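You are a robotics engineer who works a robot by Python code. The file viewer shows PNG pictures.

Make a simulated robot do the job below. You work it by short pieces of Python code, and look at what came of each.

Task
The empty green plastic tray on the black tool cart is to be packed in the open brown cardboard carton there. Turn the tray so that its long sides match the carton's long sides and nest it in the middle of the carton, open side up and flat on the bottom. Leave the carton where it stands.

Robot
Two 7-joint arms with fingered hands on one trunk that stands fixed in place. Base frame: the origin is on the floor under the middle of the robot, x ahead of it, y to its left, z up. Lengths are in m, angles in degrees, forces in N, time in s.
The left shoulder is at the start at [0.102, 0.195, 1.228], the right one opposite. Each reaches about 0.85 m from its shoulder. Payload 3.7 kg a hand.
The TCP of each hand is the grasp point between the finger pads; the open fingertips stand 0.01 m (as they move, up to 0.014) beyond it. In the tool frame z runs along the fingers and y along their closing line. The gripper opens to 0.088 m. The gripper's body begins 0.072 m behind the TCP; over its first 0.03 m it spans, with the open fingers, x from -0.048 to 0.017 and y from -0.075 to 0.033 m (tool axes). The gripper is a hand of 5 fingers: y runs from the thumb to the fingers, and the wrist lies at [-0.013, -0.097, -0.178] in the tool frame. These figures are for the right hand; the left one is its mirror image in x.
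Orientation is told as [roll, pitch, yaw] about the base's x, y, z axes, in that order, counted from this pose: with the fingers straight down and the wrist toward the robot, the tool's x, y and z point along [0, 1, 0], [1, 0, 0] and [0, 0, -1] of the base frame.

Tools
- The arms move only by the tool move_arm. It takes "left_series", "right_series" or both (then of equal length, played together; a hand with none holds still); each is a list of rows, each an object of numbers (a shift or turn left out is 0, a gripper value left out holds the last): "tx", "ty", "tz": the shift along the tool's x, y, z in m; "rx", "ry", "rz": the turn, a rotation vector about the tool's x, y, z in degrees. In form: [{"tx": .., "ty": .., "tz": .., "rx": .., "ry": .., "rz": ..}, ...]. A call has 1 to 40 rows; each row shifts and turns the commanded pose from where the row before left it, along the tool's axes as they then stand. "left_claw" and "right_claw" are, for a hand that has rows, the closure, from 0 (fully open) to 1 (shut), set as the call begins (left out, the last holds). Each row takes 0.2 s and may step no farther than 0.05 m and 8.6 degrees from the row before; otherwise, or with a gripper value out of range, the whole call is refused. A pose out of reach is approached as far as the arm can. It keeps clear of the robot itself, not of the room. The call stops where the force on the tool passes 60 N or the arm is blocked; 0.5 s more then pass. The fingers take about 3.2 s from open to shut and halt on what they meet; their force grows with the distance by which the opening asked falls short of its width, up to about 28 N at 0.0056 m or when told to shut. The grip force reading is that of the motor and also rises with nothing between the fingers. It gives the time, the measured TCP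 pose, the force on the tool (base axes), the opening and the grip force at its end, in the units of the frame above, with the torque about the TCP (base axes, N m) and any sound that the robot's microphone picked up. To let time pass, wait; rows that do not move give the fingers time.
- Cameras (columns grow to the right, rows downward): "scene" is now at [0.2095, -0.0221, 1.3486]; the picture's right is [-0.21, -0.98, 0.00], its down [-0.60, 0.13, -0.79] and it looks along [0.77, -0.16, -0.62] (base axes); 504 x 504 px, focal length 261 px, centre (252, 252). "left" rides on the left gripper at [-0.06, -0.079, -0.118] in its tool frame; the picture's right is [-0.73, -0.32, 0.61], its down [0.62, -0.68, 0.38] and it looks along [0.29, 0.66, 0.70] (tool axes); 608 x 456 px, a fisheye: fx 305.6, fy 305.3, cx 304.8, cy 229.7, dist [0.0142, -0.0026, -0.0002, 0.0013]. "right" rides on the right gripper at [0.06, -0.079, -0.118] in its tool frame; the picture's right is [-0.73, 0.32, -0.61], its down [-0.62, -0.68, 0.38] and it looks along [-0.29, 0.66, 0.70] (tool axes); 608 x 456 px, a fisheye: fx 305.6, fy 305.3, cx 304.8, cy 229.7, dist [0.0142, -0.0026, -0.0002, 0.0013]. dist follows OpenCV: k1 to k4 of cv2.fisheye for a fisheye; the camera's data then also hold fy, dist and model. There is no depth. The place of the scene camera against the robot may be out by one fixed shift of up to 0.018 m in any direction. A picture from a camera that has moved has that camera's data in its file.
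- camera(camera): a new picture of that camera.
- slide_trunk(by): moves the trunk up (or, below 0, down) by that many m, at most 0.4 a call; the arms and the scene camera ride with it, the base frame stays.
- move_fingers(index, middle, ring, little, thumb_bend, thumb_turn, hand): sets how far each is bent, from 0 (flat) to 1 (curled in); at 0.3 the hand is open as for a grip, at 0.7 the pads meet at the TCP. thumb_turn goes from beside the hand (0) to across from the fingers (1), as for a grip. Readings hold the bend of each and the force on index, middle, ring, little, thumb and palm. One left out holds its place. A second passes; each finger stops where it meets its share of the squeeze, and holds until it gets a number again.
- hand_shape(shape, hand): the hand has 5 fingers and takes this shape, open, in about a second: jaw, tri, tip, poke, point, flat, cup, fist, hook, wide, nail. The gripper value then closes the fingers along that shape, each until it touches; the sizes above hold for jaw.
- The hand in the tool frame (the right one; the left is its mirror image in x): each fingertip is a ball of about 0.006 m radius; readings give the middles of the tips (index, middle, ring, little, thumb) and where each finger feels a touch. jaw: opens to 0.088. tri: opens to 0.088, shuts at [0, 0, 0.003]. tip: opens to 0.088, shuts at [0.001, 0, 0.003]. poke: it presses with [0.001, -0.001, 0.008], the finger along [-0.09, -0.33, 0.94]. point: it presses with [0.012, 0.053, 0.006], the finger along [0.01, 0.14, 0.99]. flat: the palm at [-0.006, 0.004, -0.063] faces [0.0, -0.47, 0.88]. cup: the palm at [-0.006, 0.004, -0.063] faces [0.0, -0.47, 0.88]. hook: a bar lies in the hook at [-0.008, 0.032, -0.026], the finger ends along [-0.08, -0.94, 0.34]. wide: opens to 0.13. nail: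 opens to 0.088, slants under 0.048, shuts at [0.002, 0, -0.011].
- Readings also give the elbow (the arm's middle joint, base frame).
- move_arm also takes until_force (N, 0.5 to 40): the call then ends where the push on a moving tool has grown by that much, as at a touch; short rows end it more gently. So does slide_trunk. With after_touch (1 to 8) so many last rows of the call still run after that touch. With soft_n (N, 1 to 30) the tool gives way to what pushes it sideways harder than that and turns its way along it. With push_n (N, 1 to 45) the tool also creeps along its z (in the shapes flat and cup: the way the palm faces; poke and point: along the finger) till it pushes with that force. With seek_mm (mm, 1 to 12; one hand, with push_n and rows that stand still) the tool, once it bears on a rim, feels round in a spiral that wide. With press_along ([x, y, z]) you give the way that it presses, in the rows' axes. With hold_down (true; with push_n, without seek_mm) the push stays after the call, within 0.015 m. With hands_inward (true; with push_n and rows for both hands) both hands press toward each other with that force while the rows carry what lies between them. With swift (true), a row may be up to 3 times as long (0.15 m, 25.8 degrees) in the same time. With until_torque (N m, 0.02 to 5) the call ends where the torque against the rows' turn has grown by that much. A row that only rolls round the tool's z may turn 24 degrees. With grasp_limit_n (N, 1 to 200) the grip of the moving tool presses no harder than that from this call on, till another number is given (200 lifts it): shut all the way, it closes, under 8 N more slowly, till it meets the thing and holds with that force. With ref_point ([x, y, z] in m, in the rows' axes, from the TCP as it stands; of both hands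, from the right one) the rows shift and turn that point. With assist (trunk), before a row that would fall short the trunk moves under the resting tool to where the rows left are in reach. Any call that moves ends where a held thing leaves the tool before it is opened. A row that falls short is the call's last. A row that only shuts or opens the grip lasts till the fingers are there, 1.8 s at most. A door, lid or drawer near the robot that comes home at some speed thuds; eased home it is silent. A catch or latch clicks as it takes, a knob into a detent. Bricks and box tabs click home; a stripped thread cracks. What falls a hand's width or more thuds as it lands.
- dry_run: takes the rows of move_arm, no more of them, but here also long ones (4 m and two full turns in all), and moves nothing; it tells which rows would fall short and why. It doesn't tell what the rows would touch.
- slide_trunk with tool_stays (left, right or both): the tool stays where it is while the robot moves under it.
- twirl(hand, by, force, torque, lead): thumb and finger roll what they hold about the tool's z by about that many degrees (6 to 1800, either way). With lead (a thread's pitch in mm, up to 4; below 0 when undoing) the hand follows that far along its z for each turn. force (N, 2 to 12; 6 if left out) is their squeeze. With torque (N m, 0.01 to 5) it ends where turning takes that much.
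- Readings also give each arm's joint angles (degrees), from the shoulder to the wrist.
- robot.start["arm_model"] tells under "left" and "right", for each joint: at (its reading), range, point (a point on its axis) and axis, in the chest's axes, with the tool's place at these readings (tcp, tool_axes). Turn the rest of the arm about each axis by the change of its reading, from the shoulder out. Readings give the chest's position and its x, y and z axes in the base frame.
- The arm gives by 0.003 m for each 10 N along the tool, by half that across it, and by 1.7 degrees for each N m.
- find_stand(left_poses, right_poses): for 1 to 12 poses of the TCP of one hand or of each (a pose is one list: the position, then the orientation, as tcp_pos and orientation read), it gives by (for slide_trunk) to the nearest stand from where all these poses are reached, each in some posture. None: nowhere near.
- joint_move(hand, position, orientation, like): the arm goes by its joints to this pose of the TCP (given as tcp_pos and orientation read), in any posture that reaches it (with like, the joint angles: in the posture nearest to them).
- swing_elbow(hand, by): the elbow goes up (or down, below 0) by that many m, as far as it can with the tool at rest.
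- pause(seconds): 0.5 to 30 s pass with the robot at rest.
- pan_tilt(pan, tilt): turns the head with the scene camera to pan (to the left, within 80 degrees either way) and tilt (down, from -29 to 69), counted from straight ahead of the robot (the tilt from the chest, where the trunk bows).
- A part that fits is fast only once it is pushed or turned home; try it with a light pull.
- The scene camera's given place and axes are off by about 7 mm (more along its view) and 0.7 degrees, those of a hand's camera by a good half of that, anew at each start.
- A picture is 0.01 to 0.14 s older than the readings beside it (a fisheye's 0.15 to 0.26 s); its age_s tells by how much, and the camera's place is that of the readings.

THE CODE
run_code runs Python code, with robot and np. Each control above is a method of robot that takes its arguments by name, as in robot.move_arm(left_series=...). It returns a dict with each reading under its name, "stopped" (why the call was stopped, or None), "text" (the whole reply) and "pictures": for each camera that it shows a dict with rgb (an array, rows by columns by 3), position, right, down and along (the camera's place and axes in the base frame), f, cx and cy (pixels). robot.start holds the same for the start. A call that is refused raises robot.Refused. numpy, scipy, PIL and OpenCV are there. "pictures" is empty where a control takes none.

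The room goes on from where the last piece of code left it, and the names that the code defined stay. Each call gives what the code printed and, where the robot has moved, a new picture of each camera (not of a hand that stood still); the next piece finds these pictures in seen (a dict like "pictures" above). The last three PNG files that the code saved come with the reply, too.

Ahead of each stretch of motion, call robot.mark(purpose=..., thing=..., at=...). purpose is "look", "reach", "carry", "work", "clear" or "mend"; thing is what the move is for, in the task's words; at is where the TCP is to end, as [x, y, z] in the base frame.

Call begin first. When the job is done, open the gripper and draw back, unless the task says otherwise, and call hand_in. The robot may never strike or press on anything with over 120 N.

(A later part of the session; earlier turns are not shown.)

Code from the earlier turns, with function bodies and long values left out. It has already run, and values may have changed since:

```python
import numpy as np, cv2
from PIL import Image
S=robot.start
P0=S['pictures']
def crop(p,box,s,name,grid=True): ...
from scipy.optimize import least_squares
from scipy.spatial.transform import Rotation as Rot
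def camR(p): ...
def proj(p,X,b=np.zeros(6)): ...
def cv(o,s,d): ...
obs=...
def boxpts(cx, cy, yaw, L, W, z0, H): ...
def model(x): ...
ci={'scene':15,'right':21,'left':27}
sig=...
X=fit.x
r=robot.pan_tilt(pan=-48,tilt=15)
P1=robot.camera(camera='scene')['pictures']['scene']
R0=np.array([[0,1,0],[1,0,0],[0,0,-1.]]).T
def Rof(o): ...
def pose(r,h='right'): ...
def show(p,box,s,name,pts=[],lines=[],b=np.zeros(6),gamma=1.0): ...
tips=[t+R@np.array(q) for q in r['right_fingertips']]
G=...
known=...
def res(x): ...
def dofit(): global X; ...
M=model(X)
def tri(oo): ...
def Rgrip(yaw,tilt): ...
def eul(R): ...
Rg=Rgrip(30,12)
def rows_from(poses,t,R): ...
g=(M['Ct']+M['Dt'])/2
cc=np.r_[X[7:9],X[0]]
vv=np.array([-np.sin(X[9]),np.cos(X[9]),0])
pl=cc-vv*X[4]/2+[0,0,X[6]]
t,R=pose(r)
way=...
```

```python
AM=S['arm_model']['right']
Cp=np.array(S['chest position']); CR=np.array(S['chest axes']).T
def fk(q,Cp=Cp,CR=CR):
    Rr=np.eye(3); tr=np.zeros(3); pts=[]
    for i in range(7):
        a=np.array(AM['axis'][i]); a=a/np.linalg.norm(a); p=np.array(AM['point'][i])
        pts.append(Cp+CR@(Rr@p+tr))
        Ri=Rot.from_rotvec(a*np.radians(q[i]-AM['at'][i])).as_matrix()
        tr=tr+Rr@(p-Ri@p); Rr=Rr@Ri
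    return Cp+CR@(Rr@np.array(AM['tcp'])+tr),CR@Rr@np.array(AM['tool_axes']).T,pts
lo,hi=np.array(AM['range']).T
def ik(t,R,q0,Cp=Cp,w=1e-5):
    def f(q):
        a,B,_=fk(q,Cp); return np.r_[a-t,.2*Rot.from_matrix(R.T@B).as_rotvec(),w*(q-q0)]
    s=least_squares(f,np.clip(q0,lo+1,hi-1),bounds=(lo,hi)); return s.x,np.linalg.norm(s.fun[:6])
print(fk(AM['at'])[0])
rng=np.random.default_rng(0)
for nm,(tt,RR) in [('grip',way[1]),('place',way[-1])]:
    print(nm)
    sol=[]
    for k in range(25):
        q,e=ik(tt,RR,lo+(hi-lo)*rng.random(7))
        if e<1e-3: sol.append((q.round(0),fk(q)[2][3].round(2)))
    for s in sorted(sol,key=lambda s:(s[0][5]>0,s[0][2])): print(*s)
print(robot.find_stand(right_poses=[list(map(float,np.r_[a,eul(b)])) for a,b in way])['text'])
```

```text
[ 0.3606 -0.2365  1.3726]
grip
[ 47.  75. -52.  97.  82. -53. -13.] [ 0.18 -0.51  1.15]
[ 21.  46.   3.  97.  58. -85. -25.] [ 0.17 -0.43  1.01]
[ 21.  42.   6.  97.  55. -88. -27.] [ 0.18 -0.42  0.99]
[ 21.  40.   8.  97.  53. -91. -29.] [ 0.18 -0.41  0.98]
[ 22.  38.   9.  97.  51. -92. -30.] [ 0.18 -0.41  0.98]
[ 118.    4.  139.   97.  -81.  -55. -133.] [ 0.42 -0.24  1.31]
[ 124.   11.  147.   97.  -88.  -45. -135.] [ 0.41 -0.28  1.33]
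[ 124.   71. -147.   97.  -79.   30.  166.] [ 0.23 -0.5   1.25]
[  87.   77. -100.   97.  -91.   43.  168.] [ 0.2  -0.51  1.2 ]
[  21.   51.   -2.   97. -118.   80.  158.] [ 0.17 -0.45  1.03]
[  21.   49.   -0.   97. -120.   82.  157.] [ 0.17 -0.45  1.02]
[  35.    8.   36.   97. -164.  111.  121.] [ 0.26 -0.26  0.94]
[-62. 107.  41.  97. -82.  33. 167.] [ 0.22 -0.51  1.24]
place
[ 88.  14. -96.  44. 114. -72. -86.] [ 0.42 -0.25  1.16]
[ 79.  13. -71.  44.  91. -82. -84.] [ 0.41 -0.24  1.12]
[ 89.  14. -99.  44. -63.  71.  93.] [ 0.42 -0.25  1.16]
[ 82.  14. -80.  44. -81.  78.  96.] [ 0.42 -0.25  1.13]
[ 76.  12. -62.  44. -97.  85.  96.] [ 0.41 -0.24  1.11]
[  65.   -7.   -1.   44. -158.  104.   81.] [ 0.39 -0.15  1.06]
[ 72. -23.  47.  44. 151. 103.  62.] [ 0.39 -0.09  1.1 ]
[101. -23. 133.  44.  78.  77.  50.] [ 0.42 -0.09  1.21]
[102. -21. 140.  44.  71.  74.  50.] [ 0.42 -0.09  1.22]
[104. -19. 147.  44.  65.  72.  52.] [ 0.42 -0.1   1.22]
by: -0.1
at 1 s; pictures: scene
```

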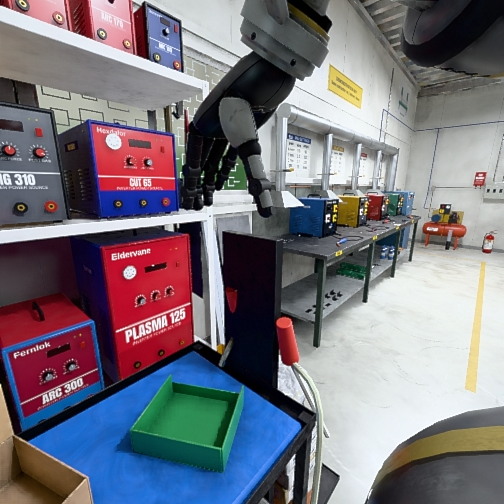

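```python
for a,b in way: print(a,robot.find_stand(right_poses=[list(map(float,np.r_[a,eul(b)]))])['text'])
for dz in (0,-.1):
  for h in (.08,.15):
    C2=Cp+[0,0,dz]
    q1,e=ik(g+[0,0,h],Rg,np.array([47,75,-52,97,82,-53,-13.]),C2); print(dz,h,q1,e)
    q0=np.array(AM['at'])
    for s in np.linspace(0,1,9):
        a,B,pts=fk(q0+(q1-q0)*s,C2); print('  ',a.round(3),pts[5].round(2),pts[3].round(2))
print('shelf', tri([('scene',P0['scene'],(326,67)),('right',P0['right'],(445,107)),('scene',P1,(118,204))]))
```

```text
[ 0.5166 -0.3991  0.9858] by: 0.0
[ 0.5166 -0.3991  0.8858] by: 0.0
[ 0.5166 -0.3991  1.0258] by: 0.0
[ 0.5896 -0.2357  1.0258] by: 0.0
[ 0.6625 -0.0723  1.0258] by: -0.2
[ 0.6625 -0.0723  0.8858] by: -0.1
0 0.08 [ 54.9342  79.2888 -46.8689 102.7928  86.6815 -65.6015 -10.4689] 6.034017887409346e-07
   [ 0.361 -0.236  1.373] [ 0.26 -0.25  1.55] [ 0.05 -0.45  1.44]
   [ 0.38  -0.19   1.398] [ 0.29 -0.31  1.53] [ 0.06 -0.47  1.41]
   [ 0.413 -0.193  1.464] [ 0.31 -0.36  1.5 ] [ 0.06 -0.49  1.38]
   [ 0.468 -0.263  1.516] [ 0.34 -0.41  1.46] [ 0.07 -0.51  1.34]
   [ 0.535 -0.373  1.501] [ 0.37 -0.44  1.41] [ 0.09 -0.52  1.31]
   [ 0.592 -0.47   1.4  ] [ 0.39 -0.46  1.36] [ 0.1  -0.53  1.27]
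   [ 0.614 -0.507  1.245] [ 0.42 -0.47  1.3 ] [ 0.13 -0.53  1.24]
   [ 0.587 -0.475  1.09 ] [ 0.45 -0.46  1.24] [ 0.15 -0.53  1.21]
   [ 0.517 -0.399  0.986] [ 0.47 -0.44  1.18] [ 0.17 -0.52  1.18]
0 0.15 [ 62.288   79.1992 -43.0512 103.2784  89.6544 -76.1962  -9.2192] 1.2119684606863598e-06
   [ 0.361 -0.236  1.373] [ 0.26 -0.25  1.55] [ 0.05 -0.45  1.44]
   [ 0.377 -0.185  1.408] [ 0.28 -0.31  1.54] [ 0.05 -0.47  1.41]
   [ 0.405 -0.19   1.487] [ 0.3  -0.36  1.51] [ 0.06 -0.49  1.38]
   [ 0.452 -0.267  1.551] [ 0.32 -0.41  1.48] [ 0.07 -0.51  1.34]
   [ 0.514 -0.386  1.543] [ 0.35 -0.44  1.44] [ 0.08 -0.52  1.31]
   [ 0.571 -0.485  1.446] [ 0.38 -0.46  1.39] [ 0.1  -0.53  1.27]
   [ 0.599 -0.517  1.295] [ 0.41 -0.47  1.34] [ 0.12 -0.53  1.24]
   [ 0.579 -0.477  1.148] [ 0.44 -0.46  1.3 ] [ 0.15 -0.53  1.22]
   [ 0.517 -0.399  1.056] [ 0.47 -0.44  1.25] [ 0.18 -0.52  1.19]
-0.1 0.08 [ 66.1679  78.3168 -41.767  102.6527  90.5513 -81.1864  -8.6708] 1.5238185302942618e-06
   [ 0.361 -0.236  1.273] [ 0.26 -0.25  1.45] [ 0.05 -0.45  1.34]
   [ 0.376 -0.184  1.313] [ 0.28 -0.31  1.44] [ 0.05 -0.47  1.31]
   [ 0.401 -0.191  1.399] [ 0.29 -0.36  1.42] [ 0.05 -0.49  1.27]
   [ 0.445 -0.273  1.468] [ 0.31 -0.41  1.39] [ 0.06 -0.51  1.24]
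   [ 0.504 -0.396  1.461] [ 0.34 -0.44  1.35] [ 0.08 -0.52  1.2 ]
   [ 0.561 -0.496  1.365] [ 0.37 -0.46  1.31] [ 0.1  -0.53  1.17]
   [ 0.591 -0.524  1.215] [ 0.4  -0.47  1.26] [ 0.13 -0.53  1.14]
   [ 0.576 -0.479  1.073] [ 0.44 -0.46  1.22] [ 0.15 -0.53  1.12]
   [ 0.517 -0.399  0.986] [ 0.47 -0.44  1.18] [ 0.19 -0.52  1.1 ]
-0.1 0.15 [ 77.194   74.548  -40.4254  99.2493  91.6728 -93.2174  -7.4056] 2.268410713863067e-06
   [ 0.361 -0.236  1.273] [ 0.26 -0.25  1.45] [ 0.05 -0.45  1.34]
   [ 0.374 -0.183  1.328] [ 0.27 -0.31  1.45] [ 0.05 -0.47  1.31]
   [ 0.392 -0.198  1.43 ] [ 0.28 -0.37  1.43] [ 0.05 -0.49  1.27]
   [ 0.424 -0.296  1.508] [ 0.3  -0.41  1.4 ] [ 0.06 -0.51  1.23]
   [ 0.476 -0.431  1.502] [ 0.32 -0.45  1.37] [ 0.08 -0.52  1.19]
   [ 0.535 -0.529  1.403] [ 0.35 -0.47  1.34] [ 0.1  -0.53  1.16]
   [ 0.575 -0.544  1.256] [ 0.39 -0.47  1.3 ] [ 0.14 -0.53  1.14]
   [ 0.569 -0.484  1.126] [ 0.43 -0.46  1.27] [ 0.17 -0.52  1.12]
   [ 0.517 -0.399  1.056] [ 0.47 -0.44  1.25] [ 0.21 -0.51  1.11]
shelf (array([ 1.2937, -0.5085,  1.3115]), np.float64(1.6805905202411395))
at 1 s; pictures: scene
```

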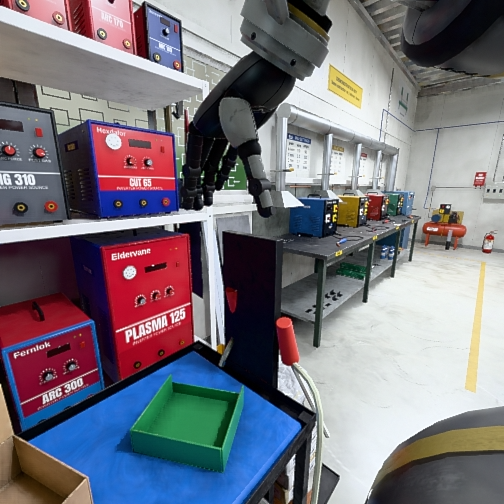

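```python
def fs(ps): return robot.find_stand(right_poses=[list(map(float,np.r_[a,eul(b)])) for a,b in ps])['text']
for tilt in (0,6,12,18):
    print(tilt,[fs([(pl+[0,0,h],Rgrip(110.6,tilt))]) for h in (-.02,.03,.08,.11)])
for dx in (-.02,-.05,-.1):
    print(dx,[fs([(pl+[dx,0,h],Rgrip(110.6,12))]) for h in (-.02,.03,.08,.11)])
print(robot.dry_run(right_series=rows_from([(pl+[0,0,.1],Rgrip(110.6,12))],t,R))['text'])
print(robot.dry_run(right_series=rows_from([(pl+[0,0,-.02],Rgrip(110.6,12))],t,R))['text'])
g2=(M['At']+M['Bt'])/2; pl2=cc+vv*X[4]/2+[0,0,X[6]]
for tilt in (0,-15):
    print('far wall',tilt,fs([(g2+[0,0,h],Rgrip(30.6,tilt)) for h in (-.02,.1)]),fs([(pl2+[0,0,h],Rgrip(110.6,tilt)) for h in (-.02,.1)]))
```

```text
0 ['by: -0.2', 'by: -0.2', 'by: -0.2', 'by: -0.2']
6 ['by: -0.2', 'by: -0.1', 'by: -0.2', 'by: -0.2']
12 ['by: -0.1', 'by: -0.1', 'by: -0.1', 'by: -0.2']
18 ['by: -0.1', 'by: -0.1', 'by: -0.1', 'by: -0.1']
-0.02 ['by: -0.1', 'by: -0.1', 'by: -0.1', 'by: -0.1']
-0.05 ['by: -0.1', 'by: -0.1', 'by: -0.1', 'by: -0.1']
-0.1 ['by: 0.0', 'by: 0.0', 'by: 0.0', 'by: 0.0']
right hand would fall short: row 1 (row 1: joint 1, 7 at its end (1 is at the shoulder); short by 0.261 m and 58.0 degrees; another posture of the arm reaches the last pose; with assist the robot looks for a place from which the rows are in reach)
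right fingertips at the last pose, as now bent (base frame): [[0.641, -0.029, 0.994], [0.653, -0.023, 0.993], [0.666, -0.018, 0.996], [0.678, -0.012, 1.012], [0.679, -0.118, 1.015]]
right hand would fall short: row 1 (row 1: joint 1, 7 at its end (1 is at the shoulder); short by 0.307 m and 57.0 degrees; another posture of the arm reaches the last pose; with assist the robot looks for a place from which the rows are in reach)
right fingertips at the last pose, as now bent (base frame): [[0.641, -0.029, 0.874], [0.653, -0.023, 0.873], [0.666, -0.018, 0.876], [0.678, -0.012, 0.892], [0.679, -0.118, 0.895]]
far wall 0 by: -0.1 by: 0.0
far wall -15 by: -0.1 by: -0.1
at 1 s; pictures: scene
```

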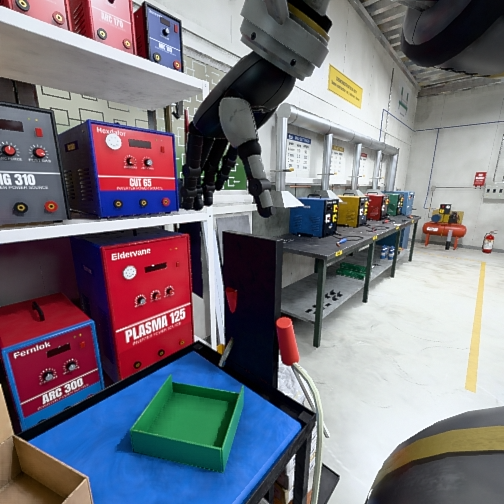

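```python
robot.mark(purpose="reach",thing="green plastic tray",at=[float(v) for v in g+[0,0,-.015]])
r=robot.slide_trunk(by=-0.1); print(r['stopped'])
r=robot.move_fingers(index=.8,middle=.8,ring=.8,little=.8,thumb_bend=.35,thumb_turn=1.0,hand='right')
print(r['text']); r2=r
P2={c:robot.camera(camera=c)['pictures'][c] for c in ('scene','right','left')}
print({a:b for a,b in P2['scene'].items() if a!='rgb'})
```

```text
None
clock: 4.5
left_tcp_pos: [0.4681, 0.0549, 1.2324]
left_orientation: [-0.2, 0.1, 0.0]
left_ft_force: [-0.2, -0.1, 0.0]
left_mean force: [0.07, -0.06, 0.34]
left_wrist_torque: [0.02, 0.03, 0.03]
left_grip_width: 0.0875
left_finger_force: 0.1
left_shape: jaw
left_bend: [0.3, 0.3, 0.3, 0.3, 0.3, 0.97]
left_finger forces: [0.0, 0.1, 0.1, 0.0, 0.0, 0.0]
left_fingertips: [[-0.0056, 0.0497, 0.0017], [0.0089, 0.0497, 0.0038], [0.0224, 0.0495, -0.0007], [0.0358, 0.0481, -0.0151], [0.0007, -0.0501, 0.0012]]
left_joint angles: [147.8, 31.1, -60.3, 121.4, 99.6, -115.2, 91.3]
left_elbow: [0.4328, 0.3456, 1.2881]
right_tcp_pos: [0.3614, -0.2353, 1.2732]
right_orientation: [0.0, 0.0, -0.1]
right_ft_force: [-0.2, -0.3, -0.1]
right_mean force: [-0.05, 0.09, -0.03]
right_wrist_torque: [0.03, 0.01, 0.01]
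right_grip_width: 0.0319
right_finger_force: 0.1
right_shape: fingers
right_bend: [0.72, 0.76, 0.75, 0.71, 0.36, 0.98]
right_finger forces: [0.0, 0.0, 0.0, 0.0, 0.0, 0.1]
right_fingertips: [[0.0049, 0.0025, 0.0014], [-0.0089, -0.0012, -0.0096], [-0.0205, -0.0027, -0.0095], [-0.0341, 0.0038, -0.0099], [-0.0004, -0.045, 0.0022]]
right_joint angles: [50.9, 118.0, 46.0, 126.7, -50.0, 95.4, -126.6]
right_elbow: [0.134, -0.4793, 1.2932]
trunk travel left (down, up): [-0.147, 0.269]
chest position: [0.1675, 0.0001, 1.1325]
chest axes: [[0.8893, 0.0, -0.4573], [0.0, 1.0, 0.0], [0.4573, 0.0, 0.8893]]
head pan, tilt: [-48.1, 15.1]
{'position': array([ 0.2884, -0.0882,  1.286 ]), 'right': array([-0.7439, -0.6683,  0.    ]), 'down': array([-0.1738,  0.1935, -0.9656]), 'along': array([ 0.6453, -0.7183, -0.2601]), 'f': 261.4, 'cx': 252.0, 'cy': 252.0, 'age_s': 0.12}
at 4 s; pictures: scene, right, left
```

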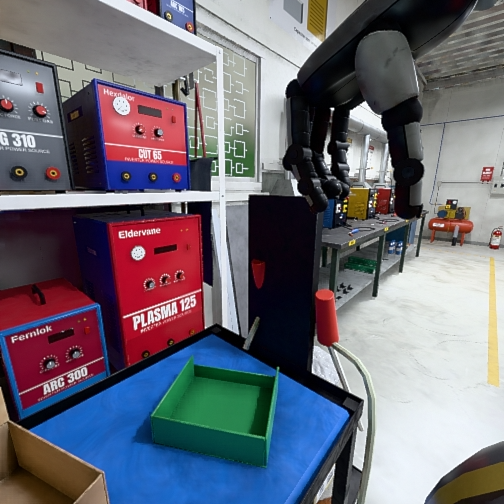

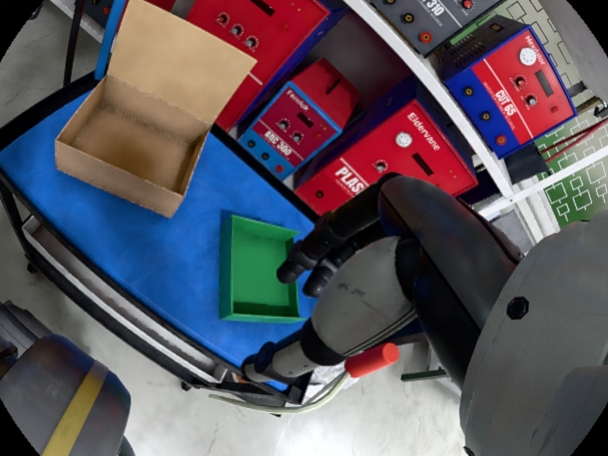

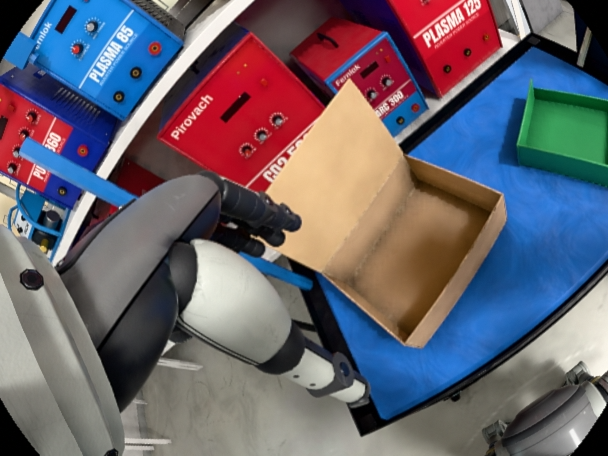

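```python
rr=robot.camera(camera='scene'); print(rr['text'])
t,R=pose(r2)
tips2=[t+R@np.array(q) for q in r2['right_fingertips']]
G=[(t+R@[0,y,-.1],t+R@[0,y,.02],(255,255,0) if abs(y)>1e-6 else (255,0,0)) for y in np.arange(-.06,.041,.01)]+[(t+R@[0,-.06,z],t+R@[0,.04,z],(255,255,0) if abs(z)>1e-6 else (255,0,0)) for z in np.arange(-.1,.021,.01)]
show(P2['scene'],(270,10,440,230),5,'a.png',tips2,G,b=X[15:21],gamma=.5)
show(P2['scene'],(270,10,440,230),5,'b.png',gamma=.45)
crop(P2['scene'],(140,345,290,475),7,'c.png')
```

```text
taken
at 4 s; pictures: a.png, b.png, c.png
```

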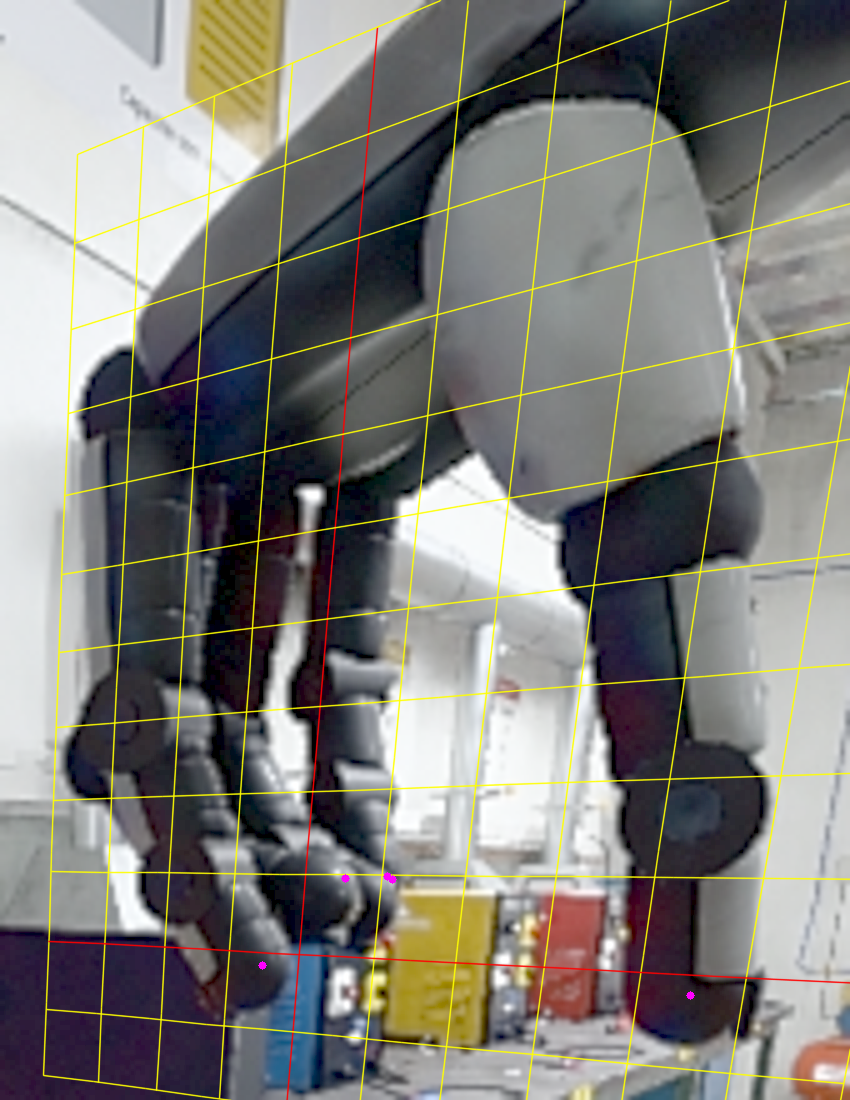

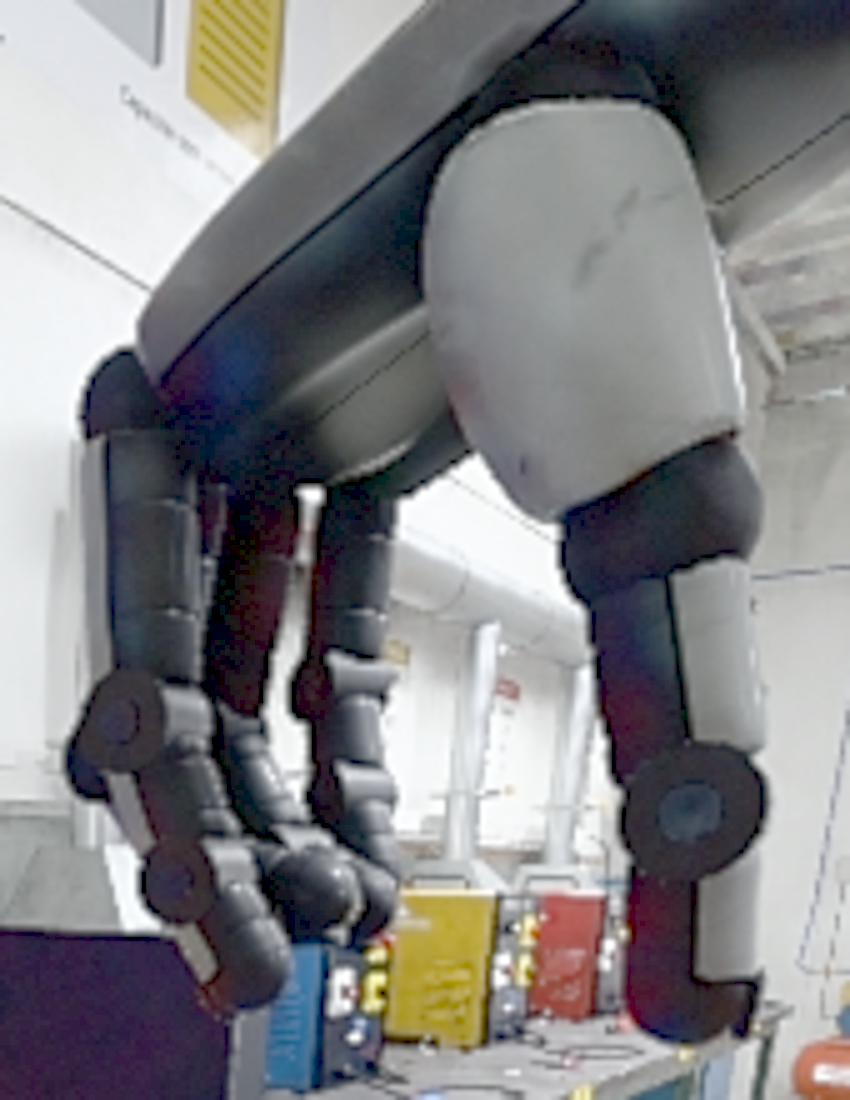

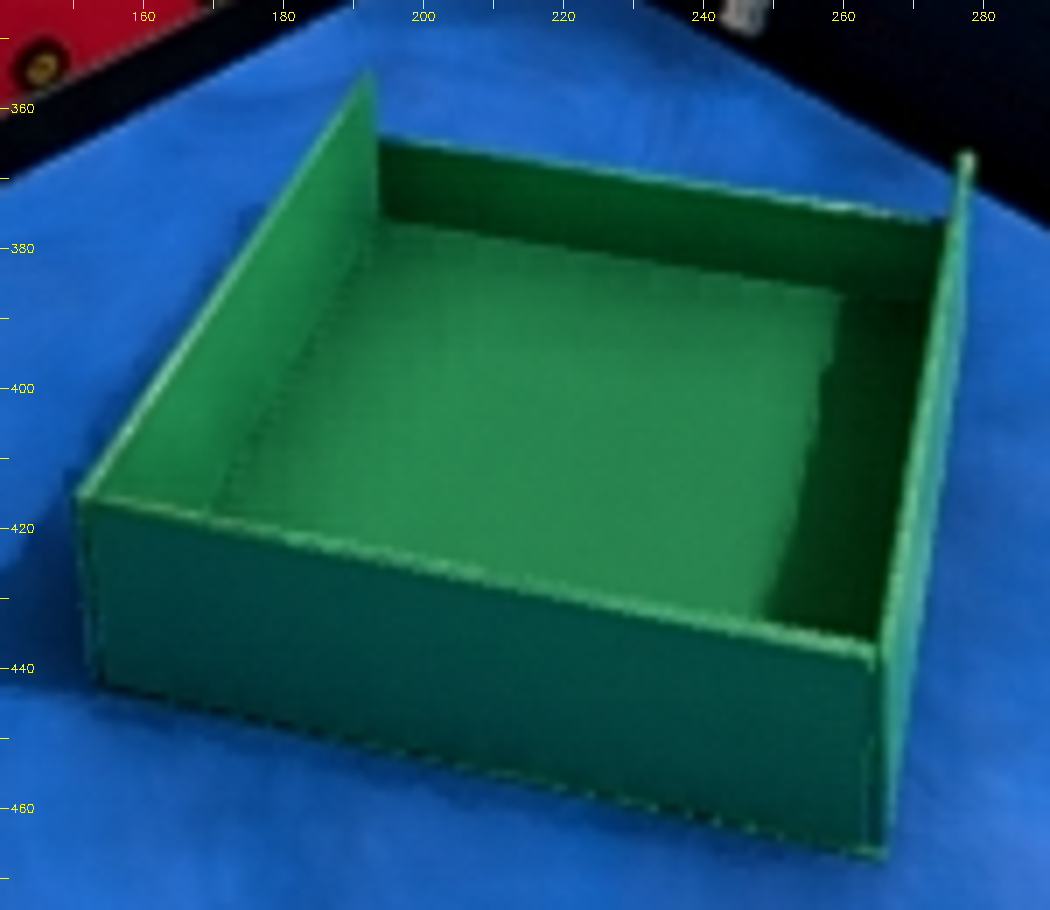

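```python
r=robot.move_fingers(index=.84,hand='right'); r3=r
def brief(r,keys=('clock','right_tcp_pos','right_orientation','right_ft_force','right_mean force','right_wrist_torque','right_grip_width','right_finger_force','right_bend','right_finger forces','right_fingertips','right_joint angles','right_elbow','chest position')):
    print('stopped',r['stopped'])
    for l in r['text'].split('\n'):
        if not l.startswith('left_') and not l.startswith('chest axes'): print(l)
brief(r)
P3=robot.camera(camera='scene')['pictures']['scene']
show(P3,(270,10,440,230),5,'b.png',gamma=.45)
```

```text
stopped None
clock: 5.8
right_tcp_pos: [0.3615, -0.2353, 1.273]
right_orientation: [0.0, 0.0, -0.1]
right_ft_force: [0.4, 0.2, -0.9]
right_mean force: [-0.26, -0.07, 0.3]
right_wrist_torque: [-0.04, -0.02, -0.01]
right_grip_width: 0.0234
right_finger_force: 0.2
right_shape: fingers
right_bend: [0.83, 0.8, 0.8, 0.79, 0.39, 0.98]
right_finger forces: [0.1, 0.1, 0.0, 0.0, 0.0, 0.0]
right_fingertips: [[0.0036, -0.0112, -0.0167], [-0.0084, -0.0086, -0.0129], [-0.02, -0.0099, -0.0172], [-0.0299, -0.0075, -0.0231], [-0.0004, -0.045, 0.0022]]
right_joint angles: [50.8, 118.0, 46.0, 126.7, -50.0, 95.4, -126.6]
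right_elbow: [0.134, -0.4793, 1.2932]
trunk travel left (down, up): [-0.147, 0.269]
chest position: [0.1675, 0.0001, 1.1325]
head pan, tilt: [-48.1, 15.1]
at 6 s; pictures: scene, right, b.png
```

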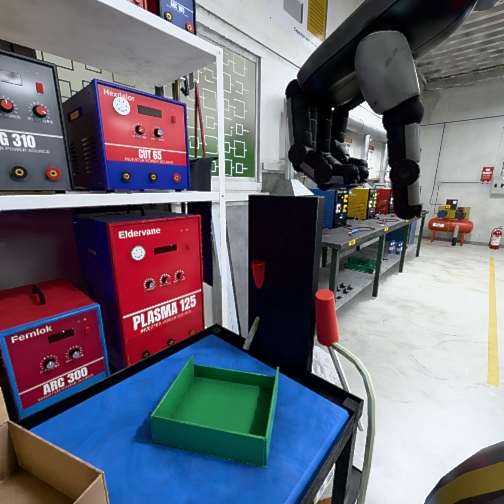

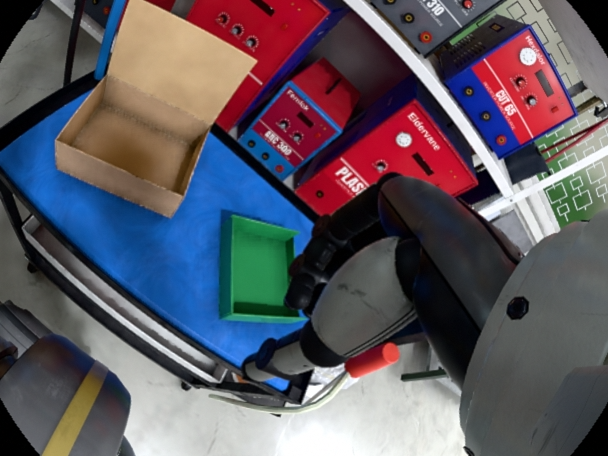

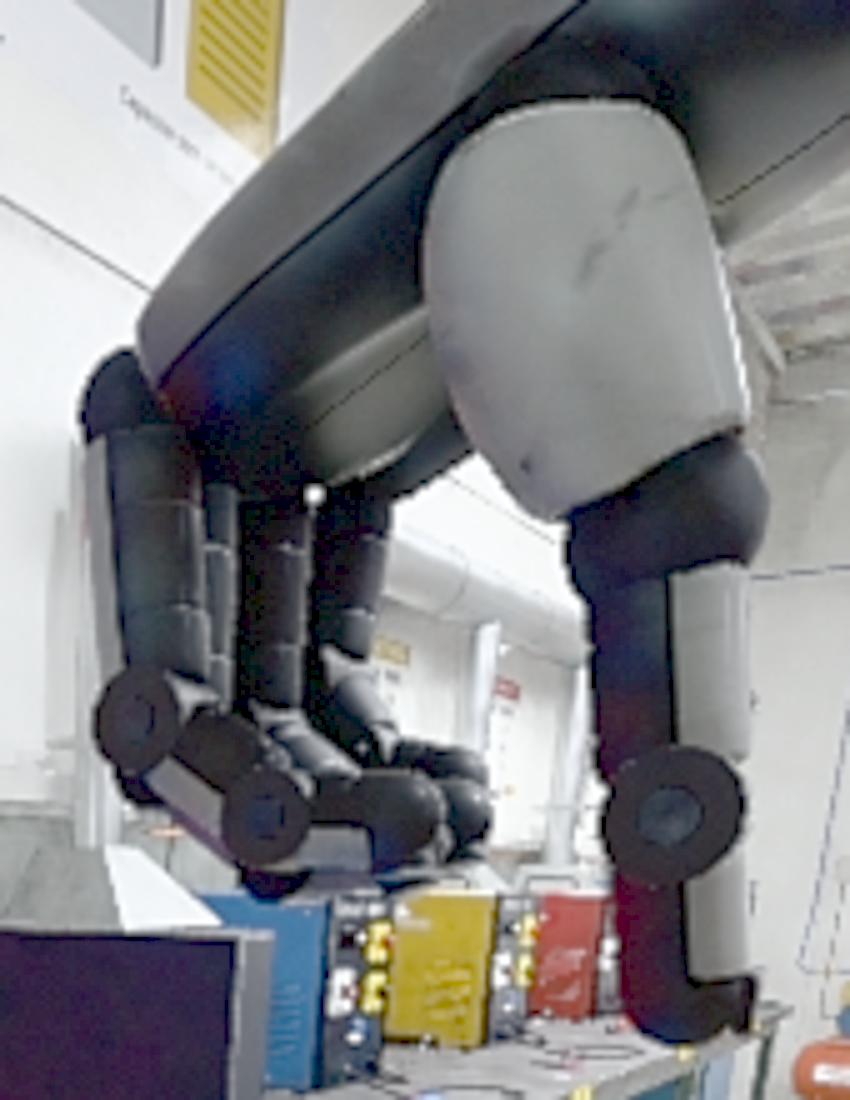

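```python
robot.mark(purpose="look",thing="green plastic tray and brown cardboard carton",at=list(r3['right_tcp_pos']))
r=robot.pan_tilt(pan=-20,tilt=47); brief(r); r4=r
P4=robot.camera(camera='scene')['pictures']['scene']
print({a:b for a,b in P4.items() if a!='rgb'})
crop(P2['right'],(45,0,265,225),5,'a.png')
crop(P2['left'],(310,70,520,360),4,'b.png')
crop(P2['right'],(205,200,320,335),8,'c.png')
```

```text
stopped None
clock: 7.1
right_tcp_pos: [0.3615, -0.2353, 1.273]
right_orientation: [0.0, 0.0, -0.1]
right_ft_force: [-0.2, 0.4, -0.8]
right_wrist_torque: [-0.01, -0.02, 0.02]
right_grip_width: 0.0239
right_finger_force: 0.1
right_shape: fingers
right_bend: [0.84, 0.8, 0.8, 0.8, 0.39, 0.98]
right_finger forces: [0.0, 0.0, 0.0, 0.1, 0.1, 0.0]
right_fingertips: [[0.0035, -0.0128, -0.0192], [-0.0084, -0.0086, -0.0129], [-0.02, -0.0099, -0.0172], [-0.0299, -0.0075, -0.0231], [-0.0004, -0.045, 0.0022]]
right_joint angles: [50.8, 118.0, 46.0, 126.7, -50.0, 95.4, -126.6]
right_elbow: [0.134, -0.4793, 1.2932]
trunk travel left (down, up): [-0.147, 0.269]
chest position: [0.1675, 0.0001, 1.1325]
head pan, tilt: [-20.0, 47.0]
{'position': array([ 0.3007, -0.0334,  1.2241]), 'right': array([-0.3426, -0.9395,  0.    ]), 'down': array([-0.6873,  0.2506, -0.6818]), 'along': array([ 0.6405, -0.2336, -0.7315]), 'f': 261.4, 'cx': 252.0, 'cy': 252.0, 'age_s': 0.1}
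at 7 s; pictures: scene, a.png, b.png, c.png
```

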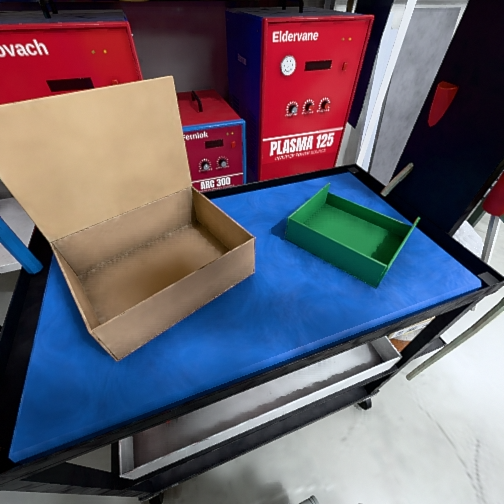

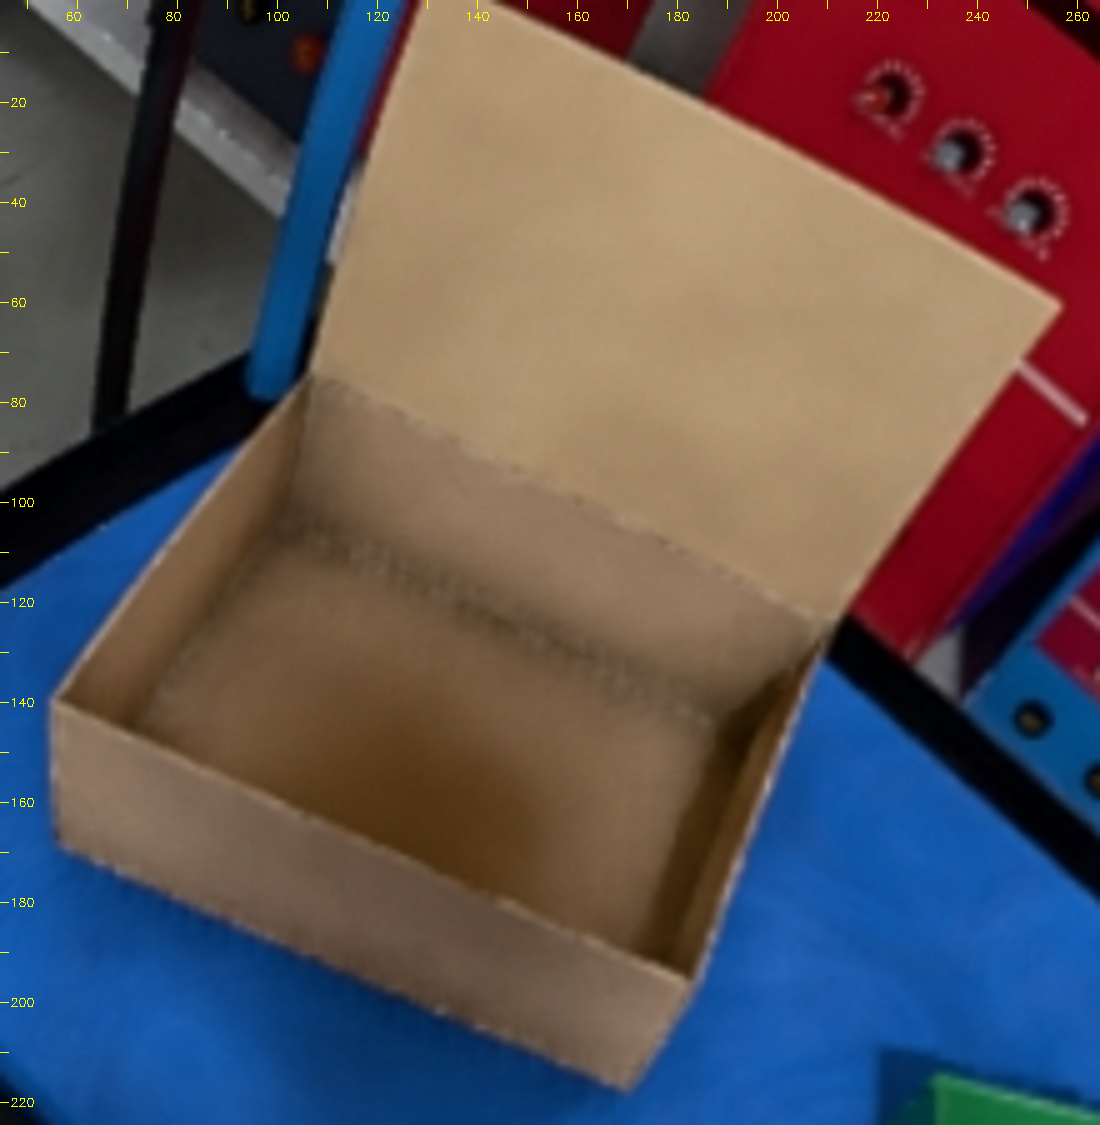

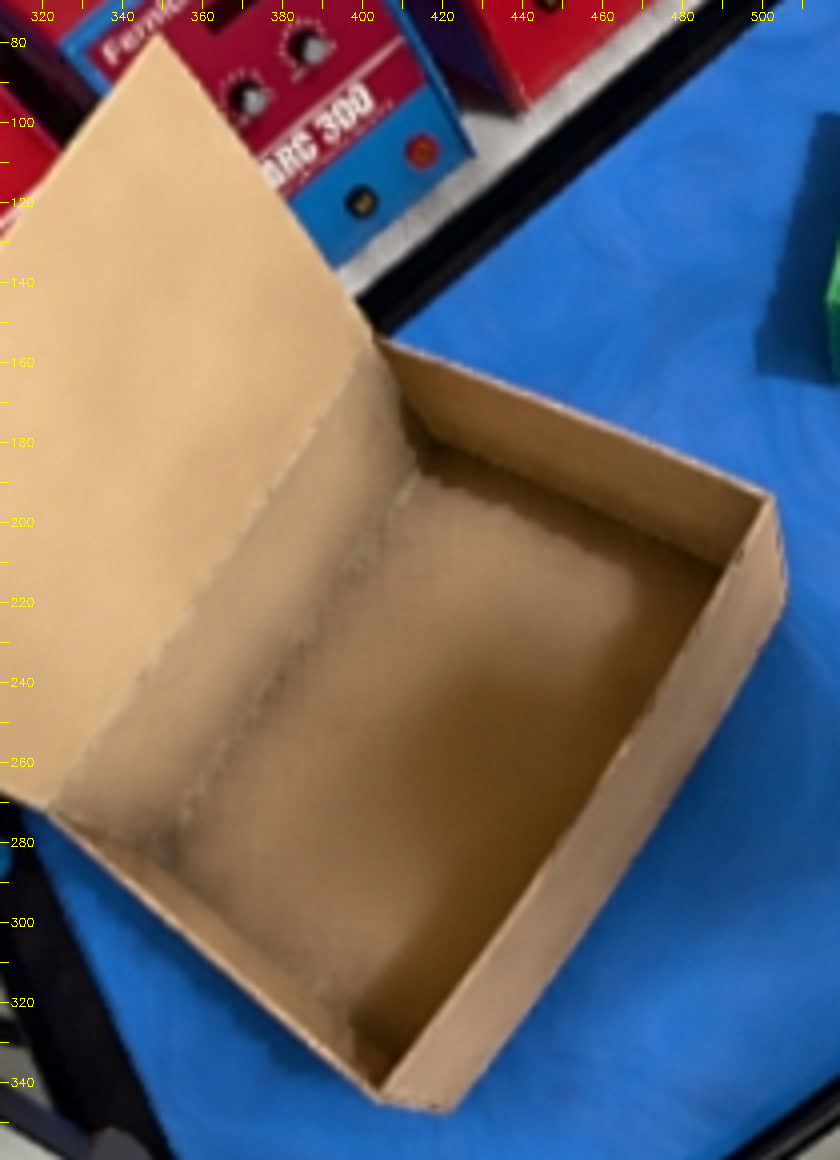

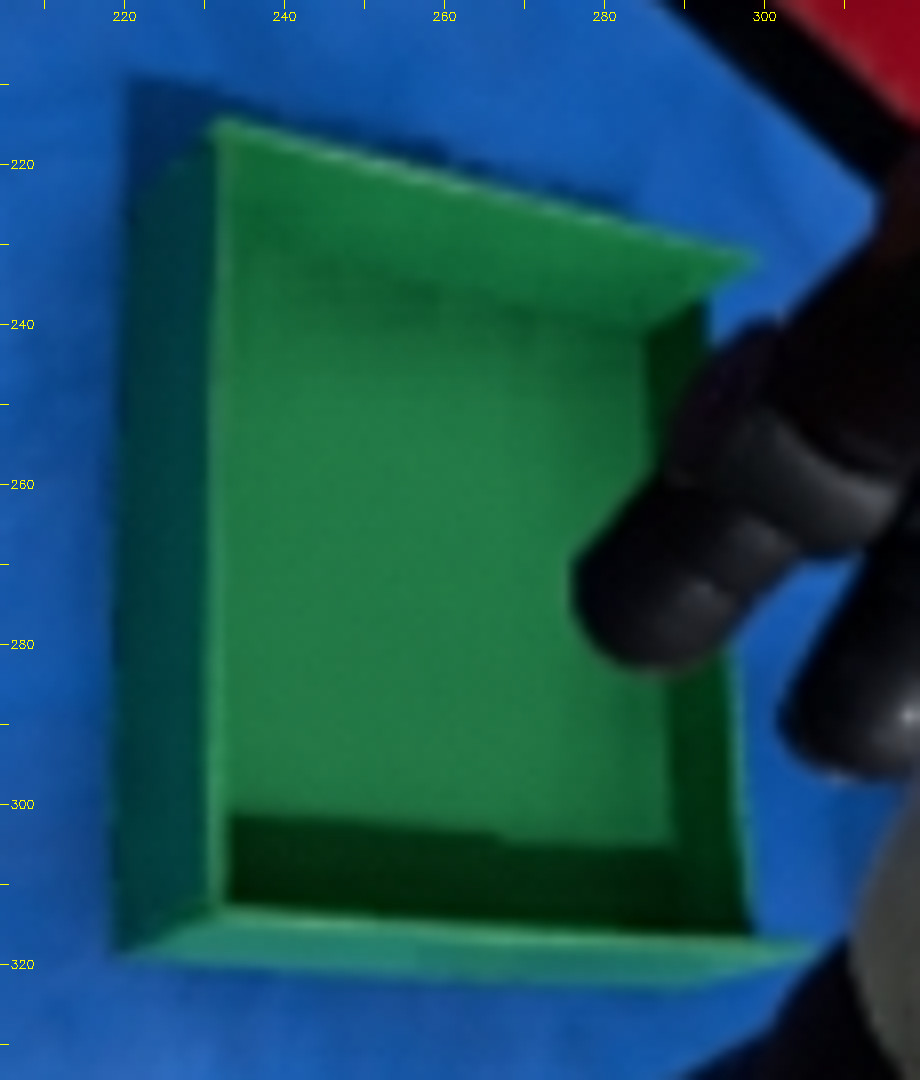

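```python
crop(P4,(40,170,270,370),5,'a.png')
crop(P4,(275,172,430,298),7,'b.png')
crop(P2['left'],(500,70,608,200),7,'c.png')
```

```text
at 7 s; pictures: a.png, b.png, c.png
```

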